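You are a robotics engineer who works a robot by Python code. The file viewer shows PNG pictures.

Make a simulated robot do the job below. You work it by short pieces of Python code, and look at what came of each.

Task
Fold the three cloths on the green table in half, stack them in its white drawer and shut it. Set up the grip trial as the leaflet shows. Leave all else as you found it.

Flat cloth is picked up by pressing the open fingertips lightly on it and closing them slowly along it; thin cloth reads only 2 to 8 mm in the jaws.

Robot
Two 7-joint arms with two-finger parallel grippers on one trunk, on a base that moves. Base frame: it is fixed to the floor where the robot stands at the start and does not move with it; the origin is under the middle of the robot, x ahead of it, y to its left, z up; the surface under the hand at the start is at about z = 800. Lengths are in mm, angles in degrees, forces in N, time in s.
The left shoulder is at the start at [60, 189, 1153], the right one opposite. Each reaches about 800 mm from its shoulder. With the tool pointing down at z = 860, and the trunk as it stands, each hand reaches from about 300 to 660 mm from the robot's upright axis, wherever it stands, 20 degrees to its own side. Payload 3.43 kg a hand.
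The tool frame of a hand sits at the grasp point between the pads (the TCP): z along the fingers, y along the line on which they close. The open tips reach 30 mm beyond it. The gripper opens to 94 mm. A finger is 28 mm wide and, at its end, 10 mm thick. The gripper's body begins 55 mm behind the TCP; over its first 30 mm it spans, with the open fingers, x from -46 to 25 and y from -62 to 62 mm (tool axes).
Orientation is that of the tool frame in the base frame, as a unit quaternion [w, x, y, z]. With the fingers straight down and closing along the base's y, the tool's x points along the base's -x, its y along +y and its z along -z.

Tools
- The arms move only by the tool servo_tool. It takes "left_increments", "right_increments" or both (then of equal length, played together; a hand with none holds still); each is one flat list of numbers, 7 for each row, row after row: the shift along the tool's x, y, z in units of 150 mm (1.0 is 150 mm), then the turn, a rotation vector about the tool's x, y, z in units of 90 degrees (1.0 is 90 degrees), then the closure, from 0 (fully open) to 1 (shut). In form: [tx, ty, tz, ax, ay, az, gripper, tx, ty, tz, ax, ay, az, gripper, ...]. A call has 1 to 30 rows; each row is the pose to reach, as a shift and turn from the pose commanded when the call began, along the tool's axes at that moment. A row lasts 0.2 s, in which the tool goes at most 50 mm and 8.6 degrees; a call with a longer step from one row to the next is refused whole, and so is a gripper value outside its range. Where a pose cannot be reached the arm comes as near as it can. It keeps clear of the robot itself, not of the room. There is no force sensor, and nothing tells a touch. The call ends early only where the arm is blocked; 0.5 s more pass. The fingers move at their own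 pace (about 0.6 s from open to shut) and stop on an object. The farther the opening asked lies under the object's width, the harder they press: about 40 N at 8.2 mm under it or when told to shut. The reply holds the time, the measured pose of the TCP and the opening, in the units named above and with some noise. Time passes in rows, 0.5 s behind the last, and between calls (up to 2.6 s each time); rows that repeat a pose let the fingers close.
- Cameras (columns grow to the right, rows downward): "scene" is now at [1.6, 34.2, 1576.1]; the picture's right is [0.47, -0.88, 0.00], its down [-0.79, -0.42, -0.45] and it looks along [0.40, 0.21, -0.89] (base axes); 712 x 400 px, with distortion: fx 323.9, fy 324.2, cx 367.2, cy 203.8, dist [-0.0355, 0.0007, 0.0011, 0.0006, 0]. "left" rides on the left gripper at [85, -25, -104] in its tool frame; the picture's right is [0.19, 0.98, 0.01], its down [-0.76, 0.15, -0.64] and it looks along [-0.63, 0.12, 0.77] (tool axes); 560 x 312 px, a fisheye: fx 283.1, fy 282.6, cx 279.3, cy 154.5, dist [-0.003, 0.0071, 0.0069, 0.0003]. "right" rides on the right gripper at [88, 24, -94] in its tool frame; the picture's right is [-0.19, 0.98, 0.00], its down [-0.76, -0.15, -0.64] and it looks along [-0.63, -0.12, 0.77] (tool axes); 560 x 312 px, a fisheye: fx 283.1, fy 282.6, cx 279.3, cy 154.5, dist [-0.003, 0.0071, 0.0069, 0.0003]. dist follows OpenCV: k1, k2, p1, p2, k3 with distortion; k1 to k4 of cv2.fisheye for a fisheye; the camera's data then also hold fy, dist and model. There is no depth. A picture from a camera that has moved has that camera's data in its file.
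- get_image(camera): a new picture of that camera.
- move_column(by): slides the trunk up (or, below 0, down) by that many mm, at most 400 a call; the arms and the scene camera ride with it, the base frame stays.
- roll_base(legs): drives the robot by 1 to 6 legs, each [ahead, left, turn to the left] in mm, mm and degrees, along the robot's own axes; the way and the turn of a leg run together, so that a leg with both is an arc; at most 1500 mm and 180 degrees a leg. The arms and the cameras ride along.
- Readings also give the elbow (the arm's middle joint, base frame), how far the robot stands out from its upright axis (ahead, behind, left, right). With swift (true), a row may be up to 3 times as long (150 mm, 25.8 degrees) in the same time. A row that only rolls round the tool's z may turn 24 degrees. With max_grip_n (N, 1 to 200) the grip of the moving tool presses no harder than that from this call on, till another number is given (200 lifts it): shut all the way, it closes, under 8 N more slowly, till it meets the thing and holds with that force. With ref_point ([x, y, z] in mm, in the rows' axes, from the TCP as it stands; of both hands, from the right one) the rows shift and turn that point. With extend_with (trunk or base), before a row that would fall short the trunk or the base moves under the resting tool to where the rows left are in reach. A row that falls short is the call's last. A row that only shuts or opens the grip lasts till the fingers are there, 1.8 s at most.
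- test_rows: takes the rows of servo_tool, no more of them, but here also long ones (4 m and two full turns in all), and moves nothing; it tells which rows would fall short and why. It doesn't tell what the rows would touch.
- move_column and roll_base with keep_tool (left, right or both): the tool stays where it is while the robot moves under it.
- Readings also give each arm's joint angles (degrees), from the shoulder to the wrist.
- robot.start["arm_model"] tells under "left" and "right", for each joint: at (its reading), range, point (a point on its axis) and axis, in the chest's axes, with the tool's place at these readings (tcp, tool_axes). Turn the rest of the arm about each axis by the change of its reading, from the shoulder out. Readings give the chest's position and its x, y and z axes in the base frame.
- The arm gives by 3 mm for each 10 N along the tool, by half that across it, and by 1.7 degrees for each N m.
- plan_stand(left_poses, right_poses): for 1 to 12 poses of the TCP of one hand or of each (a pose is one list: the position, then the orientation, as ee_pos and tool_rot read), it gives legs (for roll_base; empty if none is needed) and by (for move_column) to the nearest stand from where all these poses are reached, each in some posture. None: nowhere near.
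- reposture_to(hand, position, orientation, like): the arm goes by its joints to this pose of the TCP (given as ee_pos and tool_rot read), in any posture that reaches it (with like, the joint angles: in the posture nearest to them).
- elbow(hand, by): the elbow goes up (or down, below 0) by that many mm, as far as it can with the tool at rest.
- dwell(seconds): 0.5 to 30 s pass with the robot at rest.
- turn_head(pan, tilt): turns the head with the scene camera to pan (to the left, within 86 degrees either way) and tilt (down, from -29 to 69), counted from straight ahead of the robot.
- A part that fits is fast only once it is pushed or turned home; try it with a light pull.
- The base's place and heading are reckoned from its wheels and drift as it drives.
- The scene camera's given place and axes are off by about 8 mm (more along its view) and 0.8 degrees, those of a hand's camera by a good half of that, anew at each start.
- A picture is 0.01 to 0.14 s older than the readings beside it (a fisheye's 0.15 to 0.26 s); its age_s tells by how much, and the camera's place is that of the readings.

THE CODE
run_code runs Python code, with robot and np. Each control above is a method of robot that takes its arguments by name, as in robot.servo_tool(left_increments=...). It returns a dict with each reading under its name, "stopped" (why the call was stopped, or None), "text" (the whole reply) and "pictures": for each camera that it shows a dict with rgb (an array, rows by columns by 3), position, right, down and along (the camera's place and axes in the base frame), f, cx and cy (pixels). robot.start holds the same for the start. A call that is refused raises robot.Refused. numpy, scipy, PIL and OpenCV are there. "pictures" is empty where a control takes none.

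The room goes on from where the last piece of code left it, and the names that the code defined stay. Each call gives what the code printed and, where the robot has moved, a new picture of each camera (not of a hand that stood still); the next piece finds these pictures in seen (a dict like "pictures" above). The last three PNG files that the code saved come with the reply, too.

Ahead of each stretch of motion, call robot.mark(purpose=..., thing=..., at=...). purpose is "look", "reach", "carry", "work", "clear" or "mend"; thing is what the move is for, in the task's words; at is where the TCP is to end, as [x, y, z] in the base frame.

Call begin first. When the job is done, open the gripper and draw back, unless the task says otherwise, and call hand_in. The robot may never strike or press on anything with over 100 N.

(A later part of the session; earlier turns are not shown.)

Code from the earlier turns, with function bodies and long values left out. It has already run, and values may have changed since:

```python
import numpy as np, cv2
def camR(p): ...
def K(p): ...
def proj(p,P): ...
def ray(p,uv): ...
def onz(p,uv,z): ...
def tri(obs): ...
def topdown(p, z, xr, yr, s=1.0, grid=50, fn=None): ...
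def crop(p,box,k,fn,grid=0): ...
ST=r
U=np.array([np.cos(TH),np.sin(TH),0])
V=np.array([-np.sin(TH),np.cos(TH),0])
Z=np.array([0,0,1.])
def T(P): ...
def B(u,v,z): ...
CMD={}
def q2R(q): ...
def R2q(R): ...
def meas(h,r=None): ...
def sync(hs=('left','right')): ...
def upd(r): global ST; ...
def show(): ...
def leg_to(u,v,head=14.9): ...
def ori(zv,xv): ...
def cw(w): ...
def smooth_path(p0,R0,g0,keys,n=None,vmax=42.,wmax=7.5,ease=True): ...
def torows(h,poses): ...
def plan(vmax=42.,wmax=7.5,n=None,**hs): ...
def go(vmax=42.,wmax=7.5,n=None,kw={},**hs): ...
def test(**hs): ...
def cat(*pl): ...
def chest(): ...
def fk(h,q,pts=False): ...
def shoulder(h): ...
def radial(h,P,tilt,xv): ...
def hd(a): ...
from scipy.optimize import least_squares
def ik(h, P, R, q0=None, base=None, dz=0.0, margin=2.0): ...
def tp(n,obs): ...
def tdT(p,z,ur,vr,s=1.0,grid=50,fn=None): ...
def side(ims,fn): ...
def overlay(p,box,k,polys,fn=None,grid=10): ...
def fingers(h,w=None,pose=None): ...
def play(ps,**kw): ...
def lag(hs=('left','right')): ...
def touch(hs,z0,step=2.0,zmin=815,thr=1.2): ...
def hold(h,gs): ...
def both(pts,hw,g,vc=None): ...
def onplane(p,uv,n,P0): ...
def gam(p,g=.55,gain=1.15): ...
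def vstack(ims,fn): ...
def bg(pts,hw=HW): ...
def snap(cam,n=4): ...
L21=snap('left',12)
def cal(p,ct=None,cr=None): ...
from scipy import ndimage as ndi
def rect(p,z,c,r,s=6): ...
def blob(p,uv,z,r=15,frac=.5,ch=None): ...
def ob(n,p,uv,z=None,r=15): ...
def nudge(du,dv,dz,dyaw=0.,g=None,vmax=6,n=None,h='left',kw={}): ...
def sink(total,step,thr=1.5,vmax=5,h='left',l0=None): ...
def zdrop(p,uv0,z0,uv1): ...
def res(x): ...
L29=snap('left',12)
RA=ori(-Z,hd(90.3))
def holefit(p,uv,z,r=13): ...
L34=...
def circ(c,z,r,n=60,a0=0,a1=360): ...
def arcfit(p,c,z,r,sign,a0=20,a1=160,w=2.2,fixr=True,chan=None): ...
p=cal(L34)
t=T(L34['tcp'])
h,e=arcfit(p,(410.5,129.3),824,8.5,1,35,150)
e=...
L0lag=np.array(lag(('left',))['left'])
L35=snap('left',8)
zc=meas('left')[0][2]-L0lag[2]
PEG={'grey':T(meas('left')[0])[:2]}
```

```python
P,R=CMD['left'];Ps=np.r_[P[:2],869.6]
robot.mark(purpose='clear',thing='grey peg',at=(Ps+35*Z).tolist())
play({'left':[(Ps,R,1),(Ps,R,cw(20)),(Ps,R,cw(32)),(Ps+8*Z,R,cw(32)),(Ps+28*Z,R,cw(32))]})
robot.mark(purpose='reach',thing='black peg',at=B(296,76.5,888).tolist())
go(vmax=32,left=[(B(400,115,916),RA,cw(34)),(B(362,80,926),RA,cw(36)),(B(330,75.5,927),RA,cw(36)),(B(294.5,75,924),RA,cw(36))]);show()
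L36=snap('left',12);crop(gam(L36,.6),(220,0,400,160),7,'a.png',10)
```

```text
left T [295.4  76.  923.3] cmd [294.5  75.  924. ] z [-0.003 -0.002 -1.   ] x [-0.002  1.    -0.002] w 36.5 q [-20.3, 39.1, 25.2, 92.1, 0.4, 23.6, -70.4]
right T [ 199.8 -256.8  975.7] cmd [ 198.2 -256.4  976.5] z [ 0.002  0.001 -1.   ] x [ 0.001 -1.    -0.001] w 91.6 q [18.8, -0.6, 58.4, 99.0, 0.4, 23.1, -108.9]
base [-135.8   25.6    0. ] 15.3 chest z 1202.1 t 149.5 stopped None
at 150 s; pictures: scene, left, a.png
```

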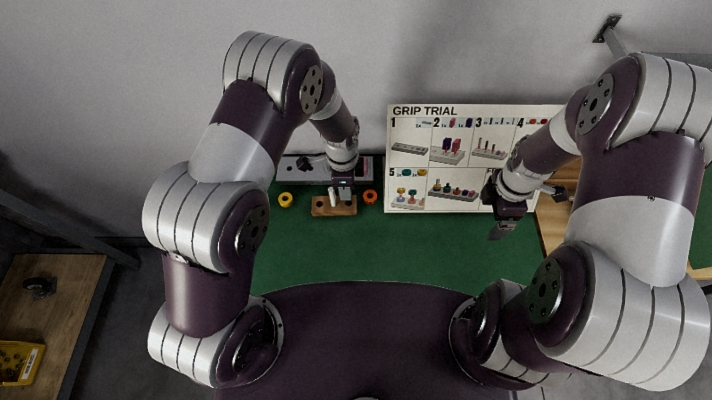

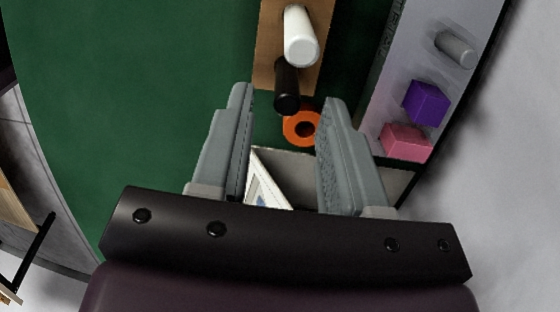

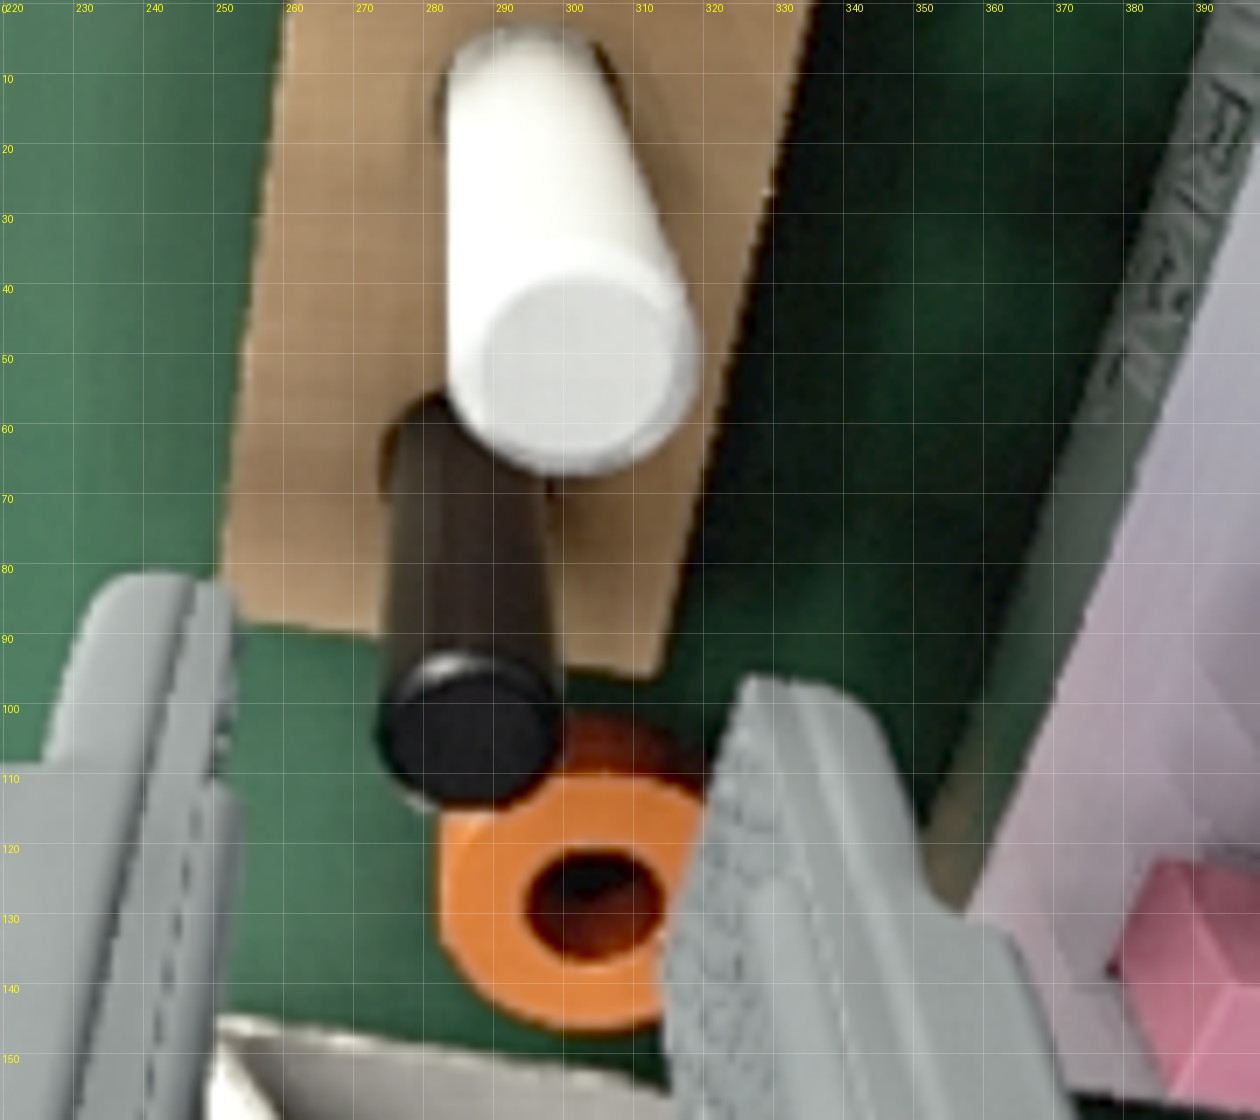

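```python
p=cal(L36)
b=T(onz(p,(285.6,66.5),824));t=T(onz(p,(286.5,105.3),884));print(b.round(1),t.round(1),zdrop(p,(285.6,66.5),824,(286.5,105.3)))
WB=T(onz(p,(294.5,14.5),824));WT=T(onz(p,(301.3,52.2),904));print('white',WB.round(1),WT.round(1))
ORG=blob(p,(304.5,129),814,14);print('orange',ORG)
off=T(meas('left')[0])-T(CMD['left'][0]);c=(b+t)/2
tg=B(c[0]-off[0],c[1]-off[1],887.5)
ps=plan(left=[(tg+26*Z,RA,cw(34)),(tg,RA,cw(30))],vmax=16)
ps['left']+=[(tg,RA,cw(22)),(tg,RA,cw(16)),(tg,RA,1)]
play(ps);show();ZG=meas('left')[0][2]
if 12<ST['left_gripper_width']<18:
    H2=np.array([410.5,191.2]);off=np.array([1.2,0.7,-0.9])
    tg2=B(H2[0]-off[0],H2[1]-off[1],ZG+20+4.5-off[2])
    robot.mark(purpose='carry',thing='black peg',at=(tg2-25*Z).tolist())
    p1=plan(vmax=14,left=[(tg+26*Z,RA,1)]);sv=dict(CMD);CMD['left']=p1['left'][-1][:2]
    p2=plan(vmax=30,left=[(B(305,75,922),RA,1),(B(348,80,926),RA,1),(B(366,130,926),RA,1),(B(385,178,924),RA,1),(tg2+6*Z,RA,1),(tg2,RA,1)]);CMD.update(sv)
    play(cat(p1,p2));show()
    L37=snap('left',12);crop(gam(L37,.6),(250,35,330,115),11,'a.png',5)
```

```text
[295.7  74.6 824. ] [296.1  75.2 884. ] (np.float64(59.2), np.float64(0.8))
white [293.9 115.5 824. ] [294.6 114.8 904. ]
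orange (array([304.43558653, 128.72528182]), array([325.17839841,  14.93331121]), np.float64(18.350381244467894))
left T [296.3  74.6 886.9] cmd [295.   73.9 887.5] z [ 0.002  0.004 -1.   ] x [-0.007  1.     0.004] w 14.8 q [-20.6, 44.4, 26.5, 88.9, -0.5, 20.0, -68.8]
right T [ 199.9 -256.8  975.6] cmd [ 198.2 -256.4  976.5] z [ 0.002  0.001 -1.   ] x [ 0.001 -1.    -0.001] w 91.6 q [18.8, -0.6, 58.4, 98.9, 0.4, 23.1, -108.9]
base [-135.8   25.6    0. ] 15.3 chest z 1202.1 t 151.6 stopped None
left T [410.7 190.5 911.1] cmd [409.3 190.5 912.3] z [ 0.     0.003 -1.   ] x [-0.007  1.     0.003] w 14.8 q [-3.0, 55.9, 16.1, 69.5, -0.1, 38.4, -86.9]
right T [ 199.9 -256.4  975.8] cmd [ 198.2 -256.4  976.5] z [ 0.002  0.001 -1.   ] x [ 0.001 -1.    -0.001] w 91.6 q [18.8, -0.7, 58.4, 99.0, 0.4, 23.1, -108.9]
base [-135.8   25.6    0. ] 15.3 chest z 1202.1 t 154.7 stopped None
at 155 s; pictures: scene, left, a.png
```

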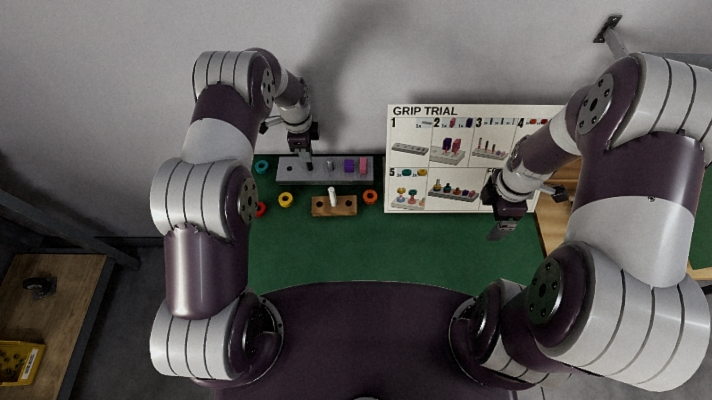

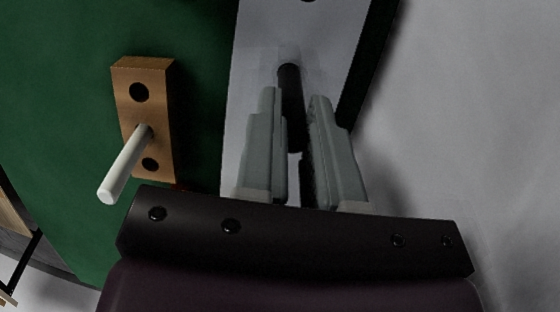

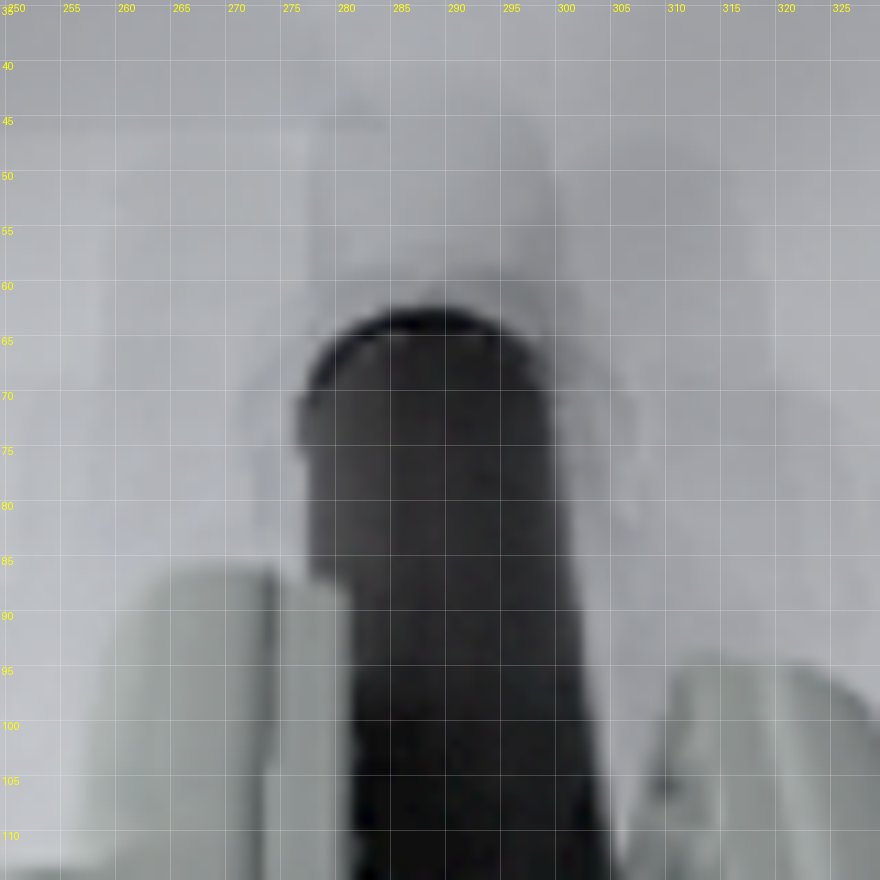

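```python
p=cal(L37);t=T(L37['tcp']);zb=804+t[2]-ZG+1.5
h,e=arcfit(p,(410.3,191.2),824,8.5,1,35,150);print('hole',h.round(2),e)
c0=T(onz(p,(288.7,65.2),zb))[:2]-[0,7.85]
c,e=arcfit(p,c0,zb,7.85,-1,60,160,w=.9);print('peg',c0.round(2),c.round(2),(h-c).round(2),e)
L0lag=np.array(lag(('left',))['left']);d=np.clip(h-c,-1,1)
nudge(d[0],d[1],-2,vmax=3)
if sink(0,[8],l0=L0lag,vmax=4): 
    sink(0,[17],l0=L0lag,vmax=6)
z=meas('left')[0][2];print('seat',z-ZG)
if z-ZG<1.5:
    robot.mark(purpose='work',thing='black peg',at=meas('left')[0].tolist())
    nudge(0,0,z-L0lag[2]-15.5-CMD['left'][0][2],vmax=4);print('press z',meas('left')[0][2].round(1),(np.array(lag(('left',))['left'])-L0lag).round(1))
    La=snap('left',6)
    nudge(0,0,z-L0lag[2]+1.6-CMD['left'][0][2],vmax=5);print('pull z',meas('left')[0][2].round(1),(np.array(lag(('left',))['left'])-L0lag).round(1))
    Lb=snap('left',6);side([crop(gam(q,.6),(220,0,360,160),5,'_t.jpg',10) for q in (La,Lb)],'a.png')
PEG['black']=T(meas('left')[0])[:2];show()
```

```text
hole [409.99 190.21] 0.1614688502382359
peg [408.29 190.65] [409.88 191.62] [ 0.1  -1.41] 0.13754251492741376
down 8 z 901.0 lag [ 0.5  0.6 -0.1] 14.8
down 17 z 887.8 lag [-0.3  0.5  3.7] 14.8
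seat 0.8999999999999773
press z 887.5 [ 0.1  0.2 15.2]
pull z 890.0 [0.  0.2 0.6]
left T [410.8 189.7 890. ] cmd [409.4 189.5 890.6] z [ 0.     0.003 -1.   ] x [-0.007  1.     0.003] w 14.8 q [-3.0, 58.9, 16.4, 67.5, -0.2, 37.1, -86.7]
right T [ 199.5 -256.5  976.4] cmd [ 198.2 -256.4  976.5] z [ 0.002  0.001 -1.   ] x [ 0.001 -1.    -0.001] w 91.6 q [18.8, -0.8, 58.4, 99.1, 0.4, 23.2, -108.9]
base [-135.8   25.6    0. ] 15.3 chest z 1201.9 t 159.9 stopped None
at 160 s; pictures: scene, left, a.png
```

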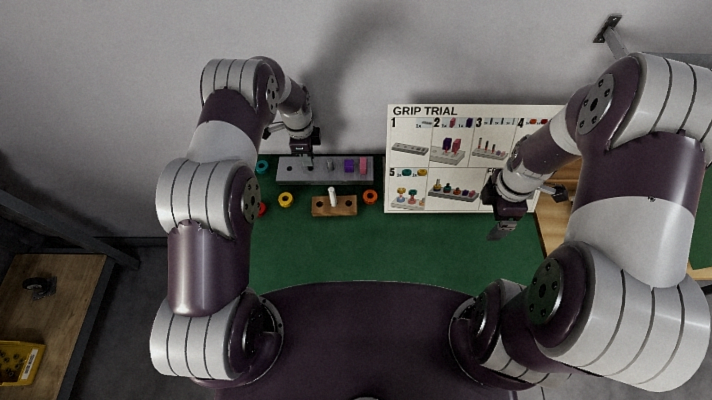

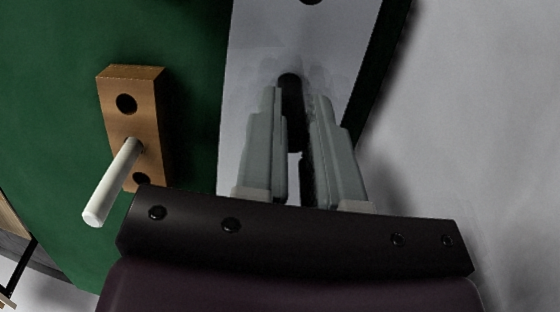

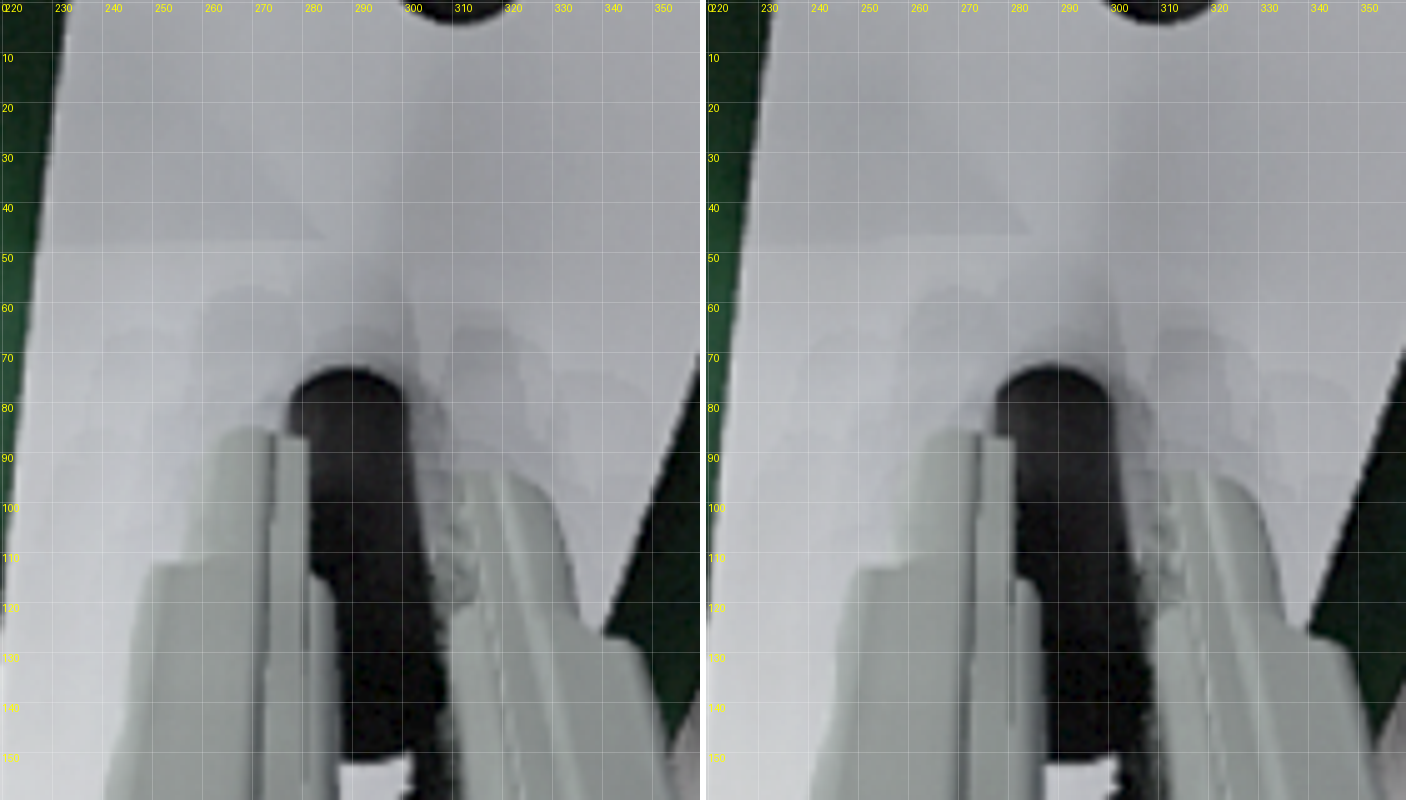

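```python
P,R=CMD['left'];Ps=np.r_[P[:2],887.9]
robot.mark(purpose='clear',thing='black peg',at=(Ps+35*Z).tolist())
play({'left':[(Ps,R,1),(Ps,R,cw(20)),(Ps,R,cw(32)),(Ps+8*Z,R,cw(32)),(Ps+30*Z,R,cw(32))]})
robot.mark(purpose='reach',thing='white peg',at=B(294.2,115.2,905).tolist())
go(vmax=34,left=[(B(392,178,940),RA,cw(34)),(B(325,132,947),RA,cw(36)),(B(293.2,114.3,944),RA,cw(36))]);show()
L38=snap('left',10);crop(gam(L38,.8),(240,30,350,140),9,'a.png',5)
```

```text
left T [294.6 114.6 943.3] cmd [293.2 114.3 944. ] z [-0.003  0.    -1.   ] x [-0.007  1.     0.   ] w 35.7 q [-15.0, 33.7, 27.0, 95.2, 0.1, 24.1, -75.1]
right T [ 199.7 -256.9  975.9] cmd [ 198.2 -256.4  976.5] z [ 0.002  0.001 -1.   ] x [ 0.001 -1.    -0.001] w 91.6 q [18.8, -0.6, 58.4, 98.9, 0.4, 23.1, -108.9]
base [-135.8   25.6    0. ] 15.3 chest z 1202.0 t 163.8 stopped None
at 164 s; pictures: scene, left, a.png
```

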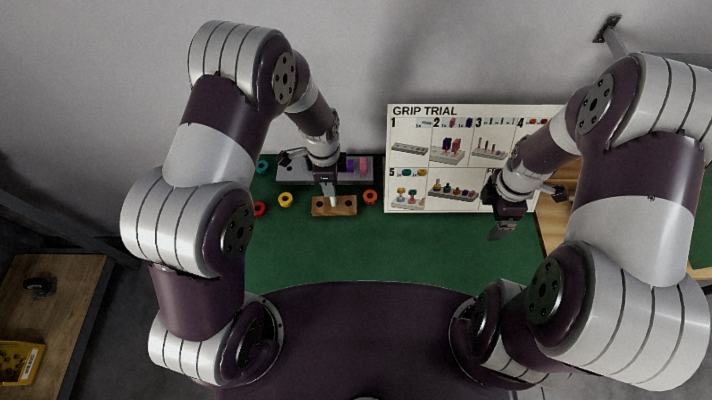

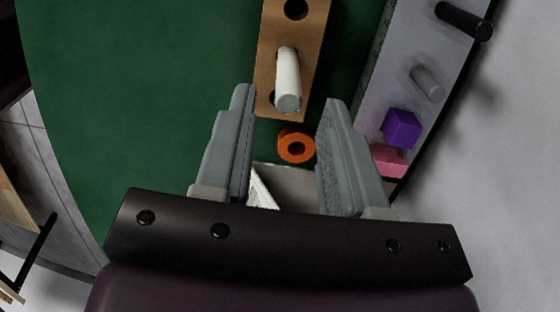

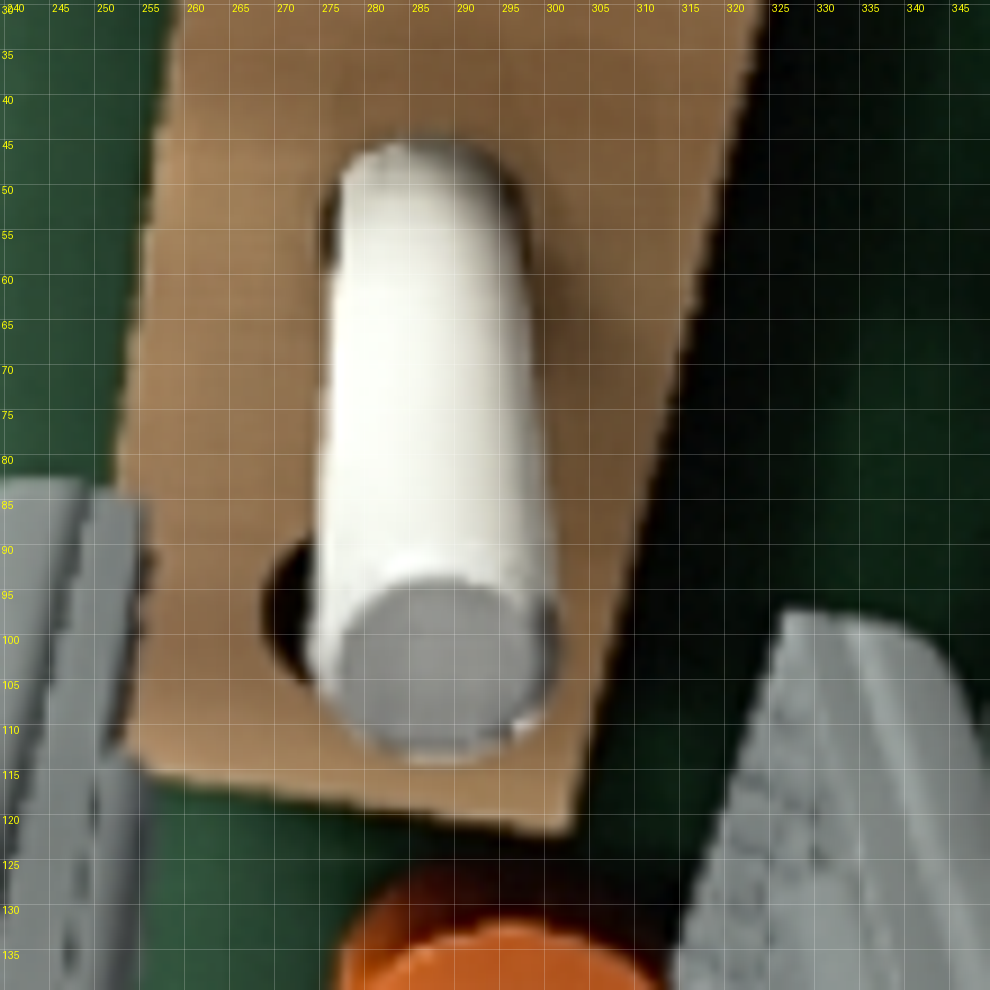

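```python
p=cal(L38)
b=T(onz(p,(286.8,55),824));t=T(onz(p,(288,103.3),904));print(b.round(1),t.round(1))
off=T(meas('left')[0])-T(CMD['left'][0]);c=(b+t)/2
tg=B(c[0]-off[0],c[1]-off[1],903)
ps=plan(left=[(tg+30*Z,RA,cw(34)),(tg,RA,cw(30))],vmax=16)
ps['left']+=[(tg,RA,cw(22)),(tg,RA,cw(16)),(tg,RA,1)]
play(ps);show();ZG=meas('left')[0][2]
if 12<ST['left_gripper_width']<18:
    H1=np.array([410.4,251.3]);off=np.array([1.3,0.3,-0.9])
    tg2=B(H1[0]-off[0],H1[1]-off[1],ZG+20+4.5-off[2])
    robot.mark(purpose='carry',thing='white peg',at=(tg2-25*Z).tolist())
    p1=plan(vmax=14,left=[(tg+26*Z,RA,1)]);sv=dict(CMD);CMD['left']=p1['left'][-1][:2]
    p2=plan(vmax=32,left=[(B(300,122,939),RA,1),(B(352,200,943),RA,1),(B(388,242,940),RA,1),(tg2+6*Z,RA,1),(tg2,RA,1)]);CMD.update(sv)
    play(cat(p1,p2));show()
    L39=snap('left',12);crop(gam(L39,.8),(250,25,330,105),11,'a.png',5)
```

```text
[294.3 116.7 824. ] [294.7 116.2 904. ]
left T [294.4 115.5 902.6] cmd [293.1 116.1 903. ] z [-0.002  0.003 -1.   ] x [-0.005  1.     0.003] w 14.8 q [-15.0, 39.5, 28.9, 92.0, -0.6, 19.7, -74.5]
right T [ 199.7 -256.8  975.9] cmd [ 198.2 -256.4  976.5] z [ 0.002  0.001 -1.   ] x [ 0.001 -1.    -0.001] w 91.6 q [18.8, -0.6, 58.4, 99.0, 0.4, 23.1, -108.9]
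base [-135.8   25.6    0. ] 15.3 chest z 1202.0 t 166.2 stopped None
left T [411.  251.1 927. ] cmd [409.1 251.  928. ] z [-0.001  0.002 -1.   ] x [-0.005  1.     0.002] w 14.8 q [4.2, 53.5, 16.7, 69.6, -0.1, 40.0, -94.2]
right T [ 199.7 -256.4  976. ] cmd [ 198.2 -256.4  976.5] z [ 0.002  0.001 -1.   ] x [ 0.001 -1.    -0.001] w 91.6 q [18.8, -0.8, 58.4, 99.1, 0.4, 23.1, -108.9]
base [-135.8   25.6    0. ] 15.3 chest z 1202.0 t 168.6 stopped None
at 169 s; pictures: scene, left, a.png
```

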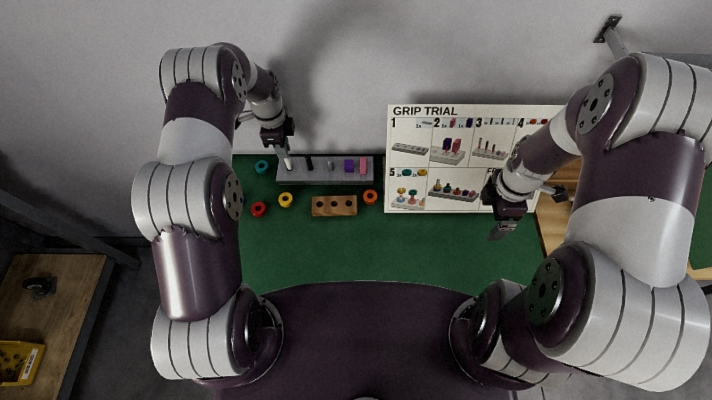

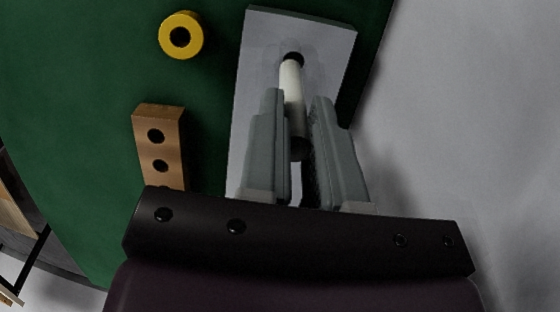

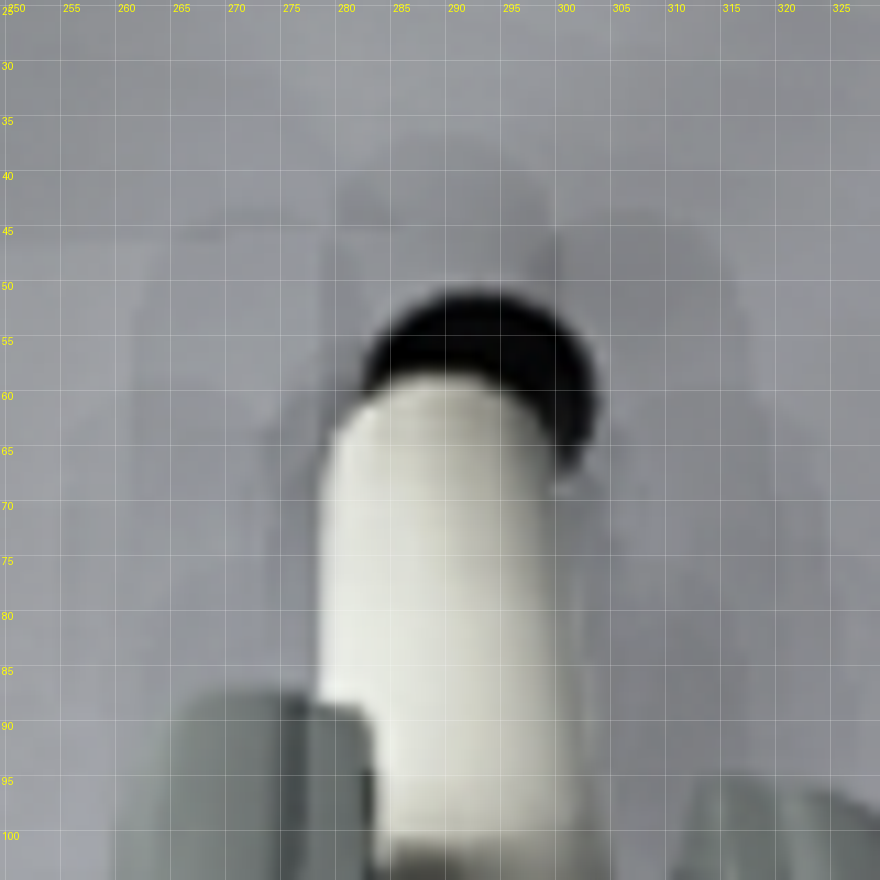

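```python
p=cal(L39);t=T(L39['tcp']);zb=804+t[2]-ZG+1.5
h0=T(onz(p,(293.2,60.8),824))[:2];h,e=arcfit(p,h0,824,8.5,1,-10,160);print('hole',h0.round(2),h.round(2),e)
c0=T(onz(p,(289.3,67.3),zb))[:2]
c,e=arcfit(p,c0,zb,7.85,-1,20,120,w=1.3);print('peg',c0.round(2),c.round(2),(h-c).round(2),e)
print('yellow',blob(p,(180,37),814,14))
d=h-c;L0lag=np.array(lag(('left',))['left'])
nudge(d[0],d[1],-2.4,vmax=3)
L40=snap('left',10);crop(gam(L40,.8),(265,45,315,85),18,'a.png',5)
p=cal(L40);t=T(L40['tcp']);zb=804+t[2]-ZG+1.5
h,e=arcfit(p,h,824,8.5,1,40,140,w=1.2);print('hole',h.round(2),e)
c,e=arcfit(p,c+d,zb,7.85,-1,40,140,w=1.0);print('peg',c.round(2),(h-c).round(2),e,zb)
```

```text
hole [412.03 255.51] [411.85 255.09] 0.09483538572751188
peg [409.64 251.84] [410.04 251.16] [1.81 3.93] 0.09791207037338191
yellow (array([179.6400666 ,  36.68230424]), array([318.62164631, 258.25821163]), np.float64(18.114693618451202))
hole [410.22 256.11] 0.06126679010022033
peg [411.04 255.47] [-0.81  0.64] 0.10706693568938108 827.8000000000001
at 169 s; pictures: scene, left, a.png
```

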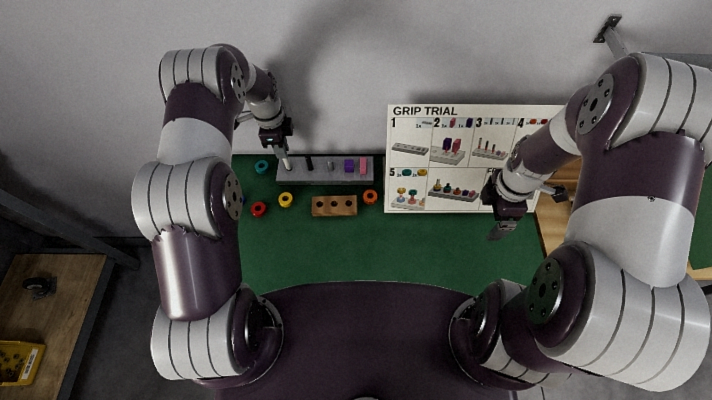

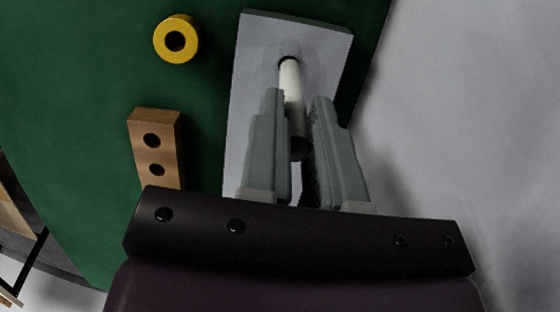

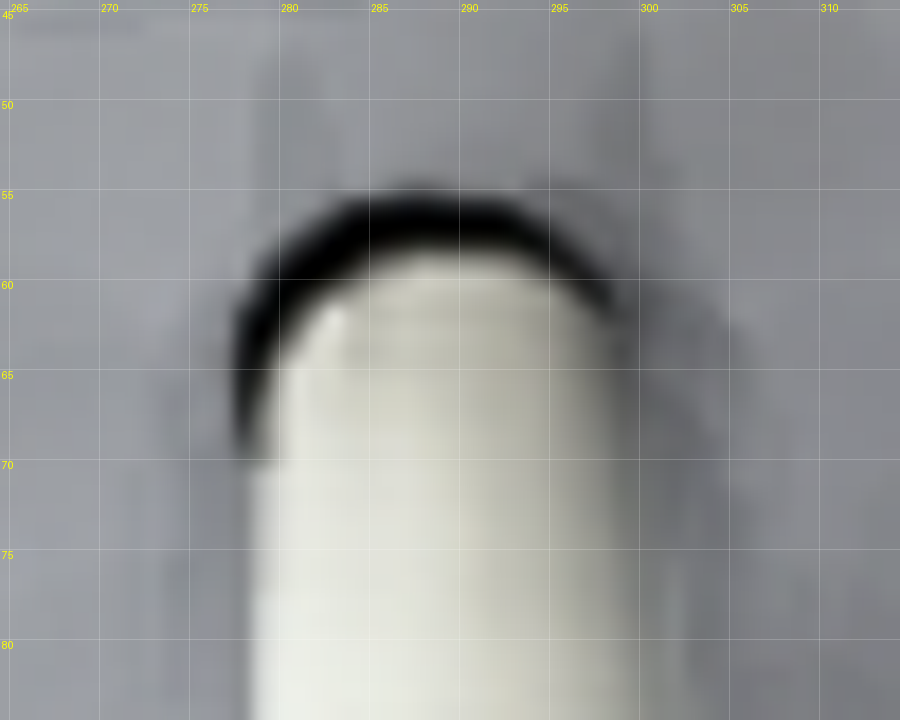

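```python
nudge(-0.6,0.4,-1,vmax=3)
if sink(0,[7],l0=L0lag,vmax=4): 
    sink(0,[16],l0=L0lag,vmax=6)
z=meas('left')[0][2];print('seat',z-ZG);PEG['white']=T(meas('left')[0])[:2];print(PEG)
p=cal(L21);R=L21['R']
def toolpt(p,uv,x):
    P=onplane(cal(p),uv,p['R'][:,0],p['tcp']+x*p['R'][:,0]);return ((P-p['tcp'])@p['R']).round(1)
print(L21['w']/2);print(toolpt(L21,[(247,84.5),(228,86),(224,95),(220,109),(209,110),(200,135),(193,150),(183,180)],14))
print(toolpt(L21,[(355.3,104.3),(371,109),(383,135),(393,139)],14))
p=cal(L36);print('plate corner',T(onz(cal(L29),(402,123),824)).round(1),'ring',ORG[1],T(onz(cal(L29),(351.5,91.5),814)).round(1))
```

```text
down 7 z 923.1 lag [-0.2 -0.4  6.5] 14.8
seat 20.5
{'grey': array([411.09471051, 128.61873498]), 'black': array([410.80352804, 189.74904835]), 'white': array([412.03028029, 255.02856335])}
28.9
[[ 14.  -29.7  28.8]
 [ 14.  -39.   23.9]
 [ 14.  -39.2  14. ]
 [ 14.  -38.6   1. ]
 [ 14.  -43.1  -1.1]
 [ 14.  -42.6 -19.6]
 [ 14.  -43.  -28.8]
 [ 14.  -42.5 -44. ]]
[[14.  29.9 29.1]
 [14.  39.1 27.5]
 [14.  39.1  2.9]
 [14.  44.2  1.1]]
plate corner [368.    6.2 824. ] ring [325.17839841  14.93331121] [324.   15.3 814. ]
at 170 s; pictures: scene
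```

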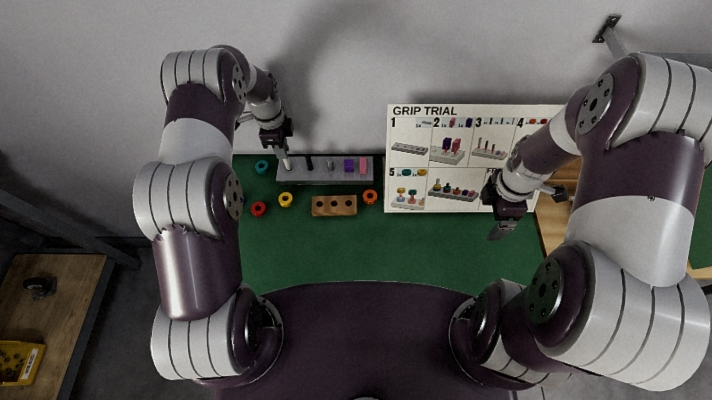

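```python
L41=snap('left',12);side([crop(gam(L40,.8),(265,45,315,85),14,'_t.jpg',5),crop(gam(L41,.8),(265,45,315,85),14,'_t.jpg',5)],'a.png')
p=cal(L41);t=T(L41['tcp']);print(t,T(L40['tcp']),T(CMD['left'][0]))
h,e=arcfit(p,h,824,8.5,1,30,160,w=1.5);print('hole',h.round(2),e)
c,e=arcfit(p,c,825.5,7.85,-1,40,140,w=1.5);print('peg',c.round(2),(h-c).round(2),e)
```

```text
[412.03028029 255.02856335 923.1       ] [412.13313341 255.41511378 924.9       ] [410.31201132 255.3340843  917.6       ]
hole [411.72 255.8 ] 0.4614153748435232
peg [411.34 255.3 ] [0.37 0.5 ] 0.3559068959539018
at 170 s; pictures: a.png
```

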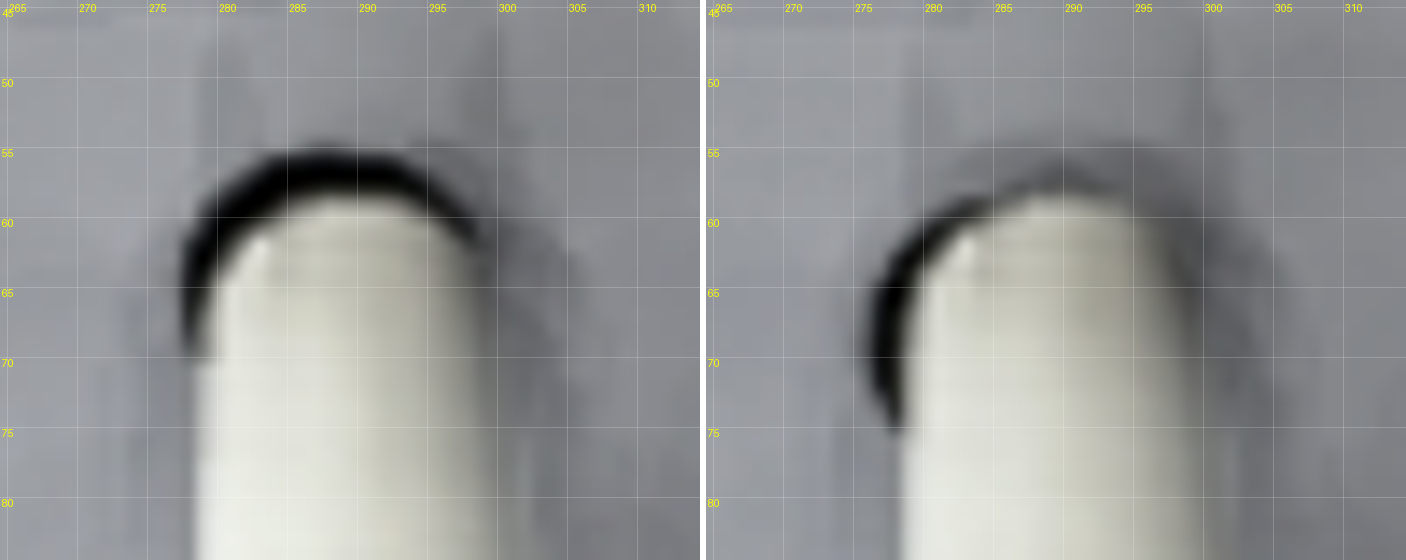

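```python
h,e=arcfit(p,(410.3,254.2),824,8.5,1,110,200,w=1.2);print('hole',h.round(2),e)
c,e=arcfit(p,(411.3,255.3),825.5,7.85,-1,95,180,w=1.0);print('peg',c.round(2),(h-c).round(2),e)
hh=T(onz(p,(286.9,67.7),824))[:2];print(hh)
d=np.array([-1.1,-1.3])
robot.mark(purpose='mend',thing='white peg',at=(meas('left')[0]-20*Z).tolist())
P,R=CMD['left'];m=T(meas('left')[0]);base=B(m[0]-L0lag[0],m[1]-L0lag[1],0)
print(T(base),T(P))
P1=np.r_[P[:2],925.3];P2=P1+d[0]*U+d[1]*V
play({'left':[(np.r_[P[:2],922],R,1),(P1,R,1),(P2,R,1),(P2,R,1)]})
if sink(0,[4],l0=L0lag,vmax=2): 
    sink(0,[20],l0=L0lag,vmax=6)
z=meas('left')[0][2];print('seat',z-ZG);PEG['white']=T(meas('left')[0])[:2];print(PEG)
```

```text
hole [409.79 254.39] 0.061160527538546984
peg [411.4  255.32] [-1.61 -0.92] 0.11252189180099788
[409.34236331 254.75949323]
[410.13028029 254.92856335   0.        ] [410.31201132 255.3340843  917.6       ]
down 4 z 920.6 lag [-0.3  0.1  0.3] 14.8
down 20 z 903.0 lag [-0.7  0.2  2.7] 14.8
seat 0.39999999999997726
{'grey': array([411.09471051, 128.61873498]), 'black': array([410.80352804, 189.74904835]), 'white': array([410.39450771, 254.32553557])}
at 173 s; pictures: scene, left
```

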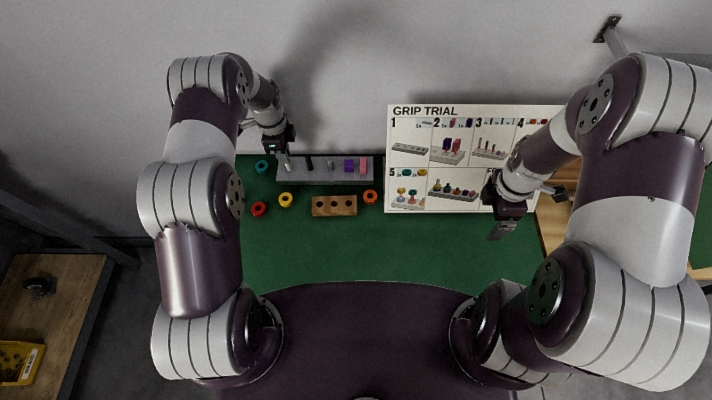

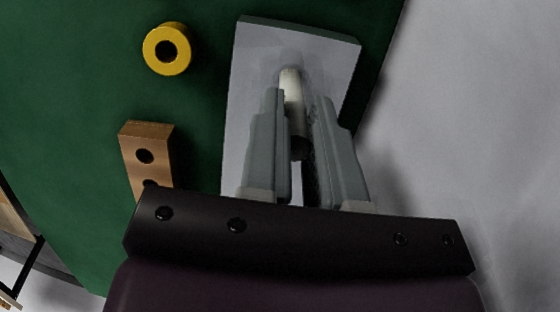

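```python
P,R=CMD['left'];Ps=np.r_[P[:2],903.4]
robot.mark(purpose='clear',thing='white peg',at=(Ps+38*Z).tolist())
play({'left':[(Ps,R,1),(Ps,R,cw(20)),(Ps,R,cw(32)),(Ps+10*Z,R,cw(32)),(Ps+34*Z,R,cw(34))]})
a=np.radians(8);RO=ori(-Z*np.cos(a)-hd(90.3)*np.sin(a),hd(90.3));GP=np.array([-3,0,24.])
off=np.array([1.2,0.6,-0.7])
tgO=B(324.8-off[0],15.1-off[1],810-off[2])-RO@GP;print(T(tgO))
robot.mark(purpose='reach',thing='orange ring',at=tgO.tolist())
ps=plan(vmax=38,left=[(B(385,235,943),RA,cw(40)),(B(332,110,925),RO,cw(48)),(tgO+50*Z+12*V,RO,cw(48)),(tgO+28*Z,RO,cw(48))])
r=robot.test_rows(left_increments=torows('left',ps['left']+[(tgO,RO,.5)]));print(r['text'])
if 'every row' in r['text']: play(ps);show()
```

```text
[323.56695605  20.81087212 834.04891435]
every row is in reach
left T [324.8  20.4 861.2] cmd [323.6  20.8 862. ] z [-0.002 -0.138 -0.99 ] x [-0.007  0.99  -0.138] w 47.9 q [-22.4, 52.8, 25.8, 76.3, 18.9, 23.2, -84.8]
right T [ 199.6 -256.9  975.8] cmd [ 198.2 -256.4  976.5] z [ 0.002  0.001 -1.   ] x [ 0.001 -1.    -0.001] w 91.6 q [18.8, -0.7, 58.4, 99.0, 0.4, 23.1, -108.9]
base [-135.8   25.6    0. ] 15.3 chest z 1202.0 t 177.7 stopped None
at 178 s; pictures: scene, left
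```

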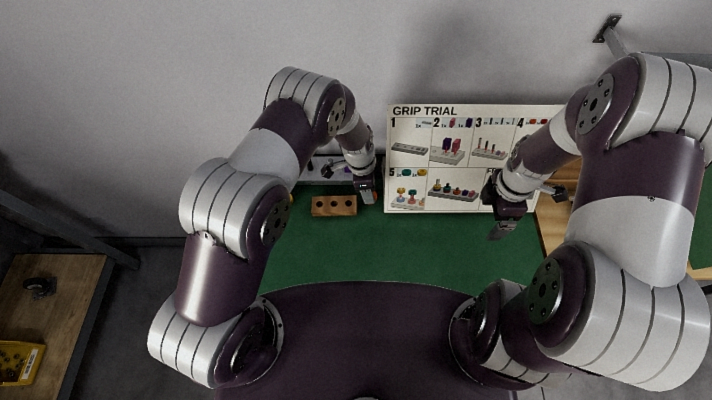

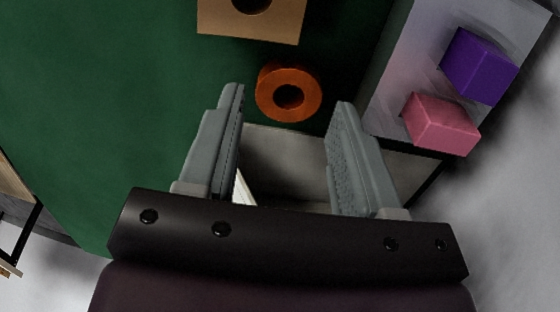

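```python
def ringfit(p,uv,z,ri=9.1,ro=20.,ai=(0,355),ao=(0,355)):
    ch=lambda a:a.max(2)
    c0=T(onz(p,uv,z))[:2];ci,e=arcfit(p,c0,z,ri,1,*ai,w=2.,chan=ch);co,e2=arcfit(p,ci,z,ro,-1,*ao,w=1.8,chan=ch)
    return ci,co,round(e,2),round(e2,2)
L42=snap('left',10);p=cal(L42);print(T(p['position']),T(L42['tcp']))
ci,co,e,e2=ringfit(p,(289.5,96),814);print(ci,co,e,e2)
overlay(gam(p,.6),(225,45,365,145),9,[(circ(ci,814,9.1),(0,255,0,255)),(circ(co,814,20),(0,255,0,255)),(circ(co,798,20),(0,255,255,255))],'a.png')
print('plate',T(onz(p,(364,133),824)).round(1),'leaflet',T(onz(p,(243,122),798)).round(1))
```

```text
[307.13832968 113.96104636 951.79177829] [324.75976233  20.37883142 861.2       ]
[324.92483297  16.01979024] [325.08975727  16.02996111] 0.29 0.15
plate [375.9   7.5 824. ] leaflet [299.9 -24.4 798. ]
at 178 s; pictures: a.png
```

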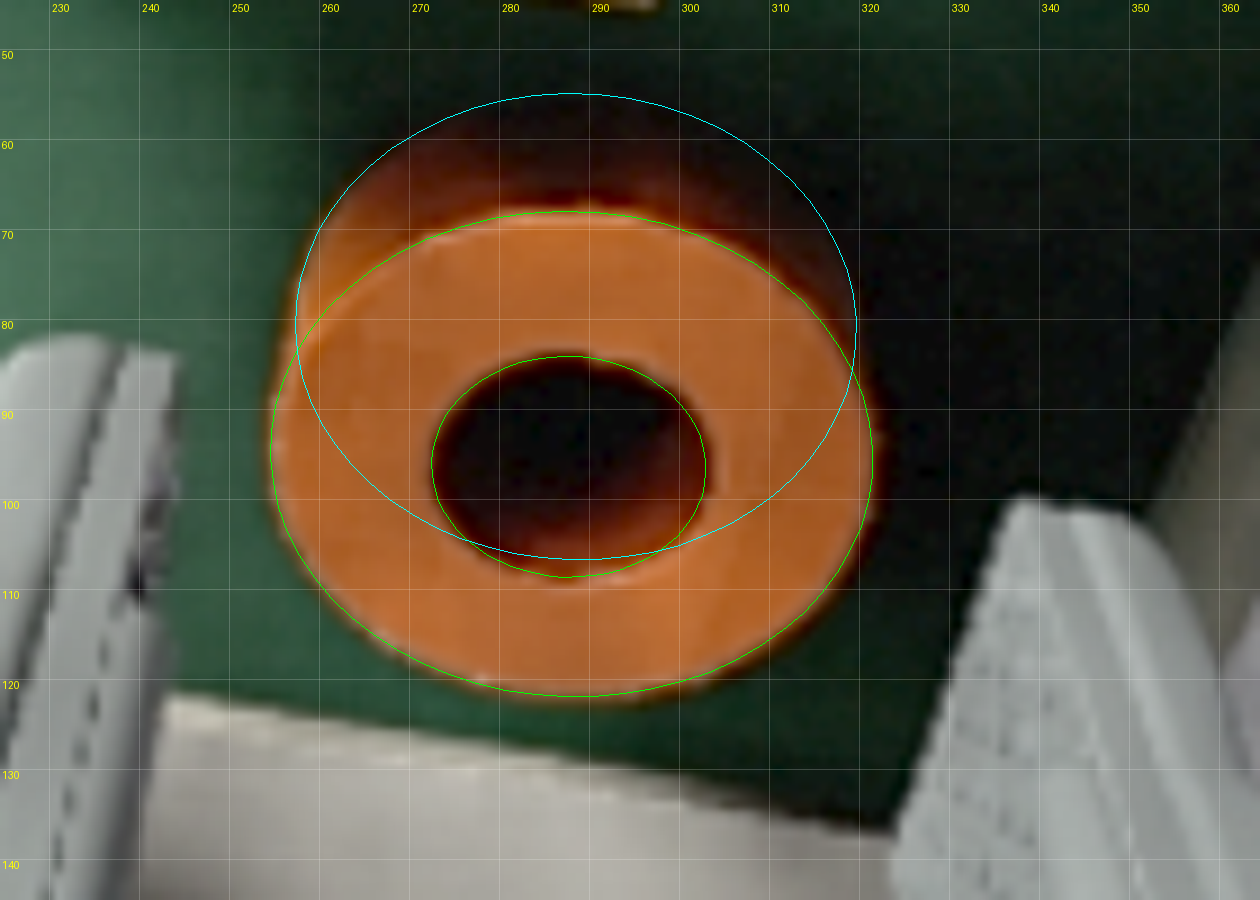

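```python
off=T(meas('left')[0])-T(CMD['left'][0])
tg=B(325-off[0],16-off[1],810-off[2])-RO@GP
ps=plan(left=[(tg,RO,cw(47))],vmax=13);ps['left']+=[(tg,RO,cw(41)),(tg,RO,1)]
play(ps);show();PG=T(meas('left')[0]);ZG=PG[2];rel=np.array([325,16])-PG[:2];print(rel)
if 36<ST['left_gripper_width']<42:
    off=np.array([1.4,0.5,-0.9]);pg=PEG['grey']
    tg2=B(pg[0]-rel[0]-off[0],pg[1]-rel[1]-off[1],ZG+66+5-off[2])
    robot.mark(purpose='carry',thing='orange ring',at=(tg2-45*Z).tolist())
    go(vmax=28,left=[(tg+30*Z+3*V,RO,1),(tg+68*Z+25*V+8*U,RO,1),(tg2+10*Z-30*V-24*U,RO,1),(tg2+4*Z,RO,1),(tg2,RO,1)]);show()
```

```text
left T [325.   21.9 833.4] cmd [323.8  22.7 834.2] z [-0.004 -0.135 -0.991] x [-0.008  0.991 -0.135] w 38.0 q [-22.2, 57.3, 26.3, 72.9, 19.9, 22.0, -86.1]
right T [ 199.6 -256.9  975.8] cmd [ 198.2 -256.4  976.5] z [ 0.002  0.001 -1.   ] x [ 0.001 -1.    -0.001] w 91.6 q [18.8, -0.7, 58.4, 99.0, 0.4, 23.1, -108.9]
base [-135.8   25.6    0. ] 15.3 chest z 1202.0 t 179.3 stopped None
[ 0.04781369 -5.8798221 ]
left T [411.4 134.1 904.5] cmd [409.6 134.  905.3] z [-0.    -0.137 -0.991] x [-0.007  0.991 -0.137] w 38.0 q [-6.2, 56.5, 18.7, 65.9, 12.6, 38.8, -93.6]
right T [ 199.6 -256.4  976. ] cmd [ 198.2 -256.4  976.5] z [ 0.002  0.001 -1.   ] x [ 0.001 -1.    -0.001] w 91.6 q [18.8, -0.7, 58.4, 99.1, 0.4, 23.1, -108.9]
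base [-135.8   25.6    0. ] 15.3 chest z 1202.0 t 181.5 stopped None
at 182 s; pictures: scene, left
```

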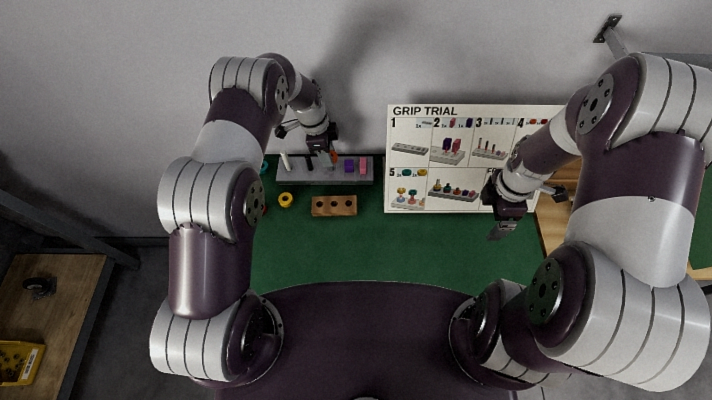

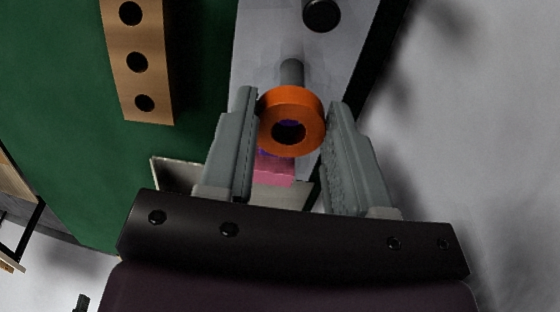

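```python
L43=snap('left',12);p=cal(L43);t=T(L43['tcp']);zt=814+t[2]-ZG;print(t,zt)
c0=t[:2]+rel
overlay(gam(p,.6),(235,40,355,160),9,[(circ(c0,zt,9.1),(0,255,0,255)),(circ(c0,zt,20),(0,255,0,255)),(circ(PEG['grey'],824,8.5),(0,255,255,255)),(circ(PEG['grey'],864,7.85),(255,255,0,255))],'a.png')
```

```text
[411.42021391 134.12001188 904.5       ] 885.1
at 182 s; pictures: a.png
```

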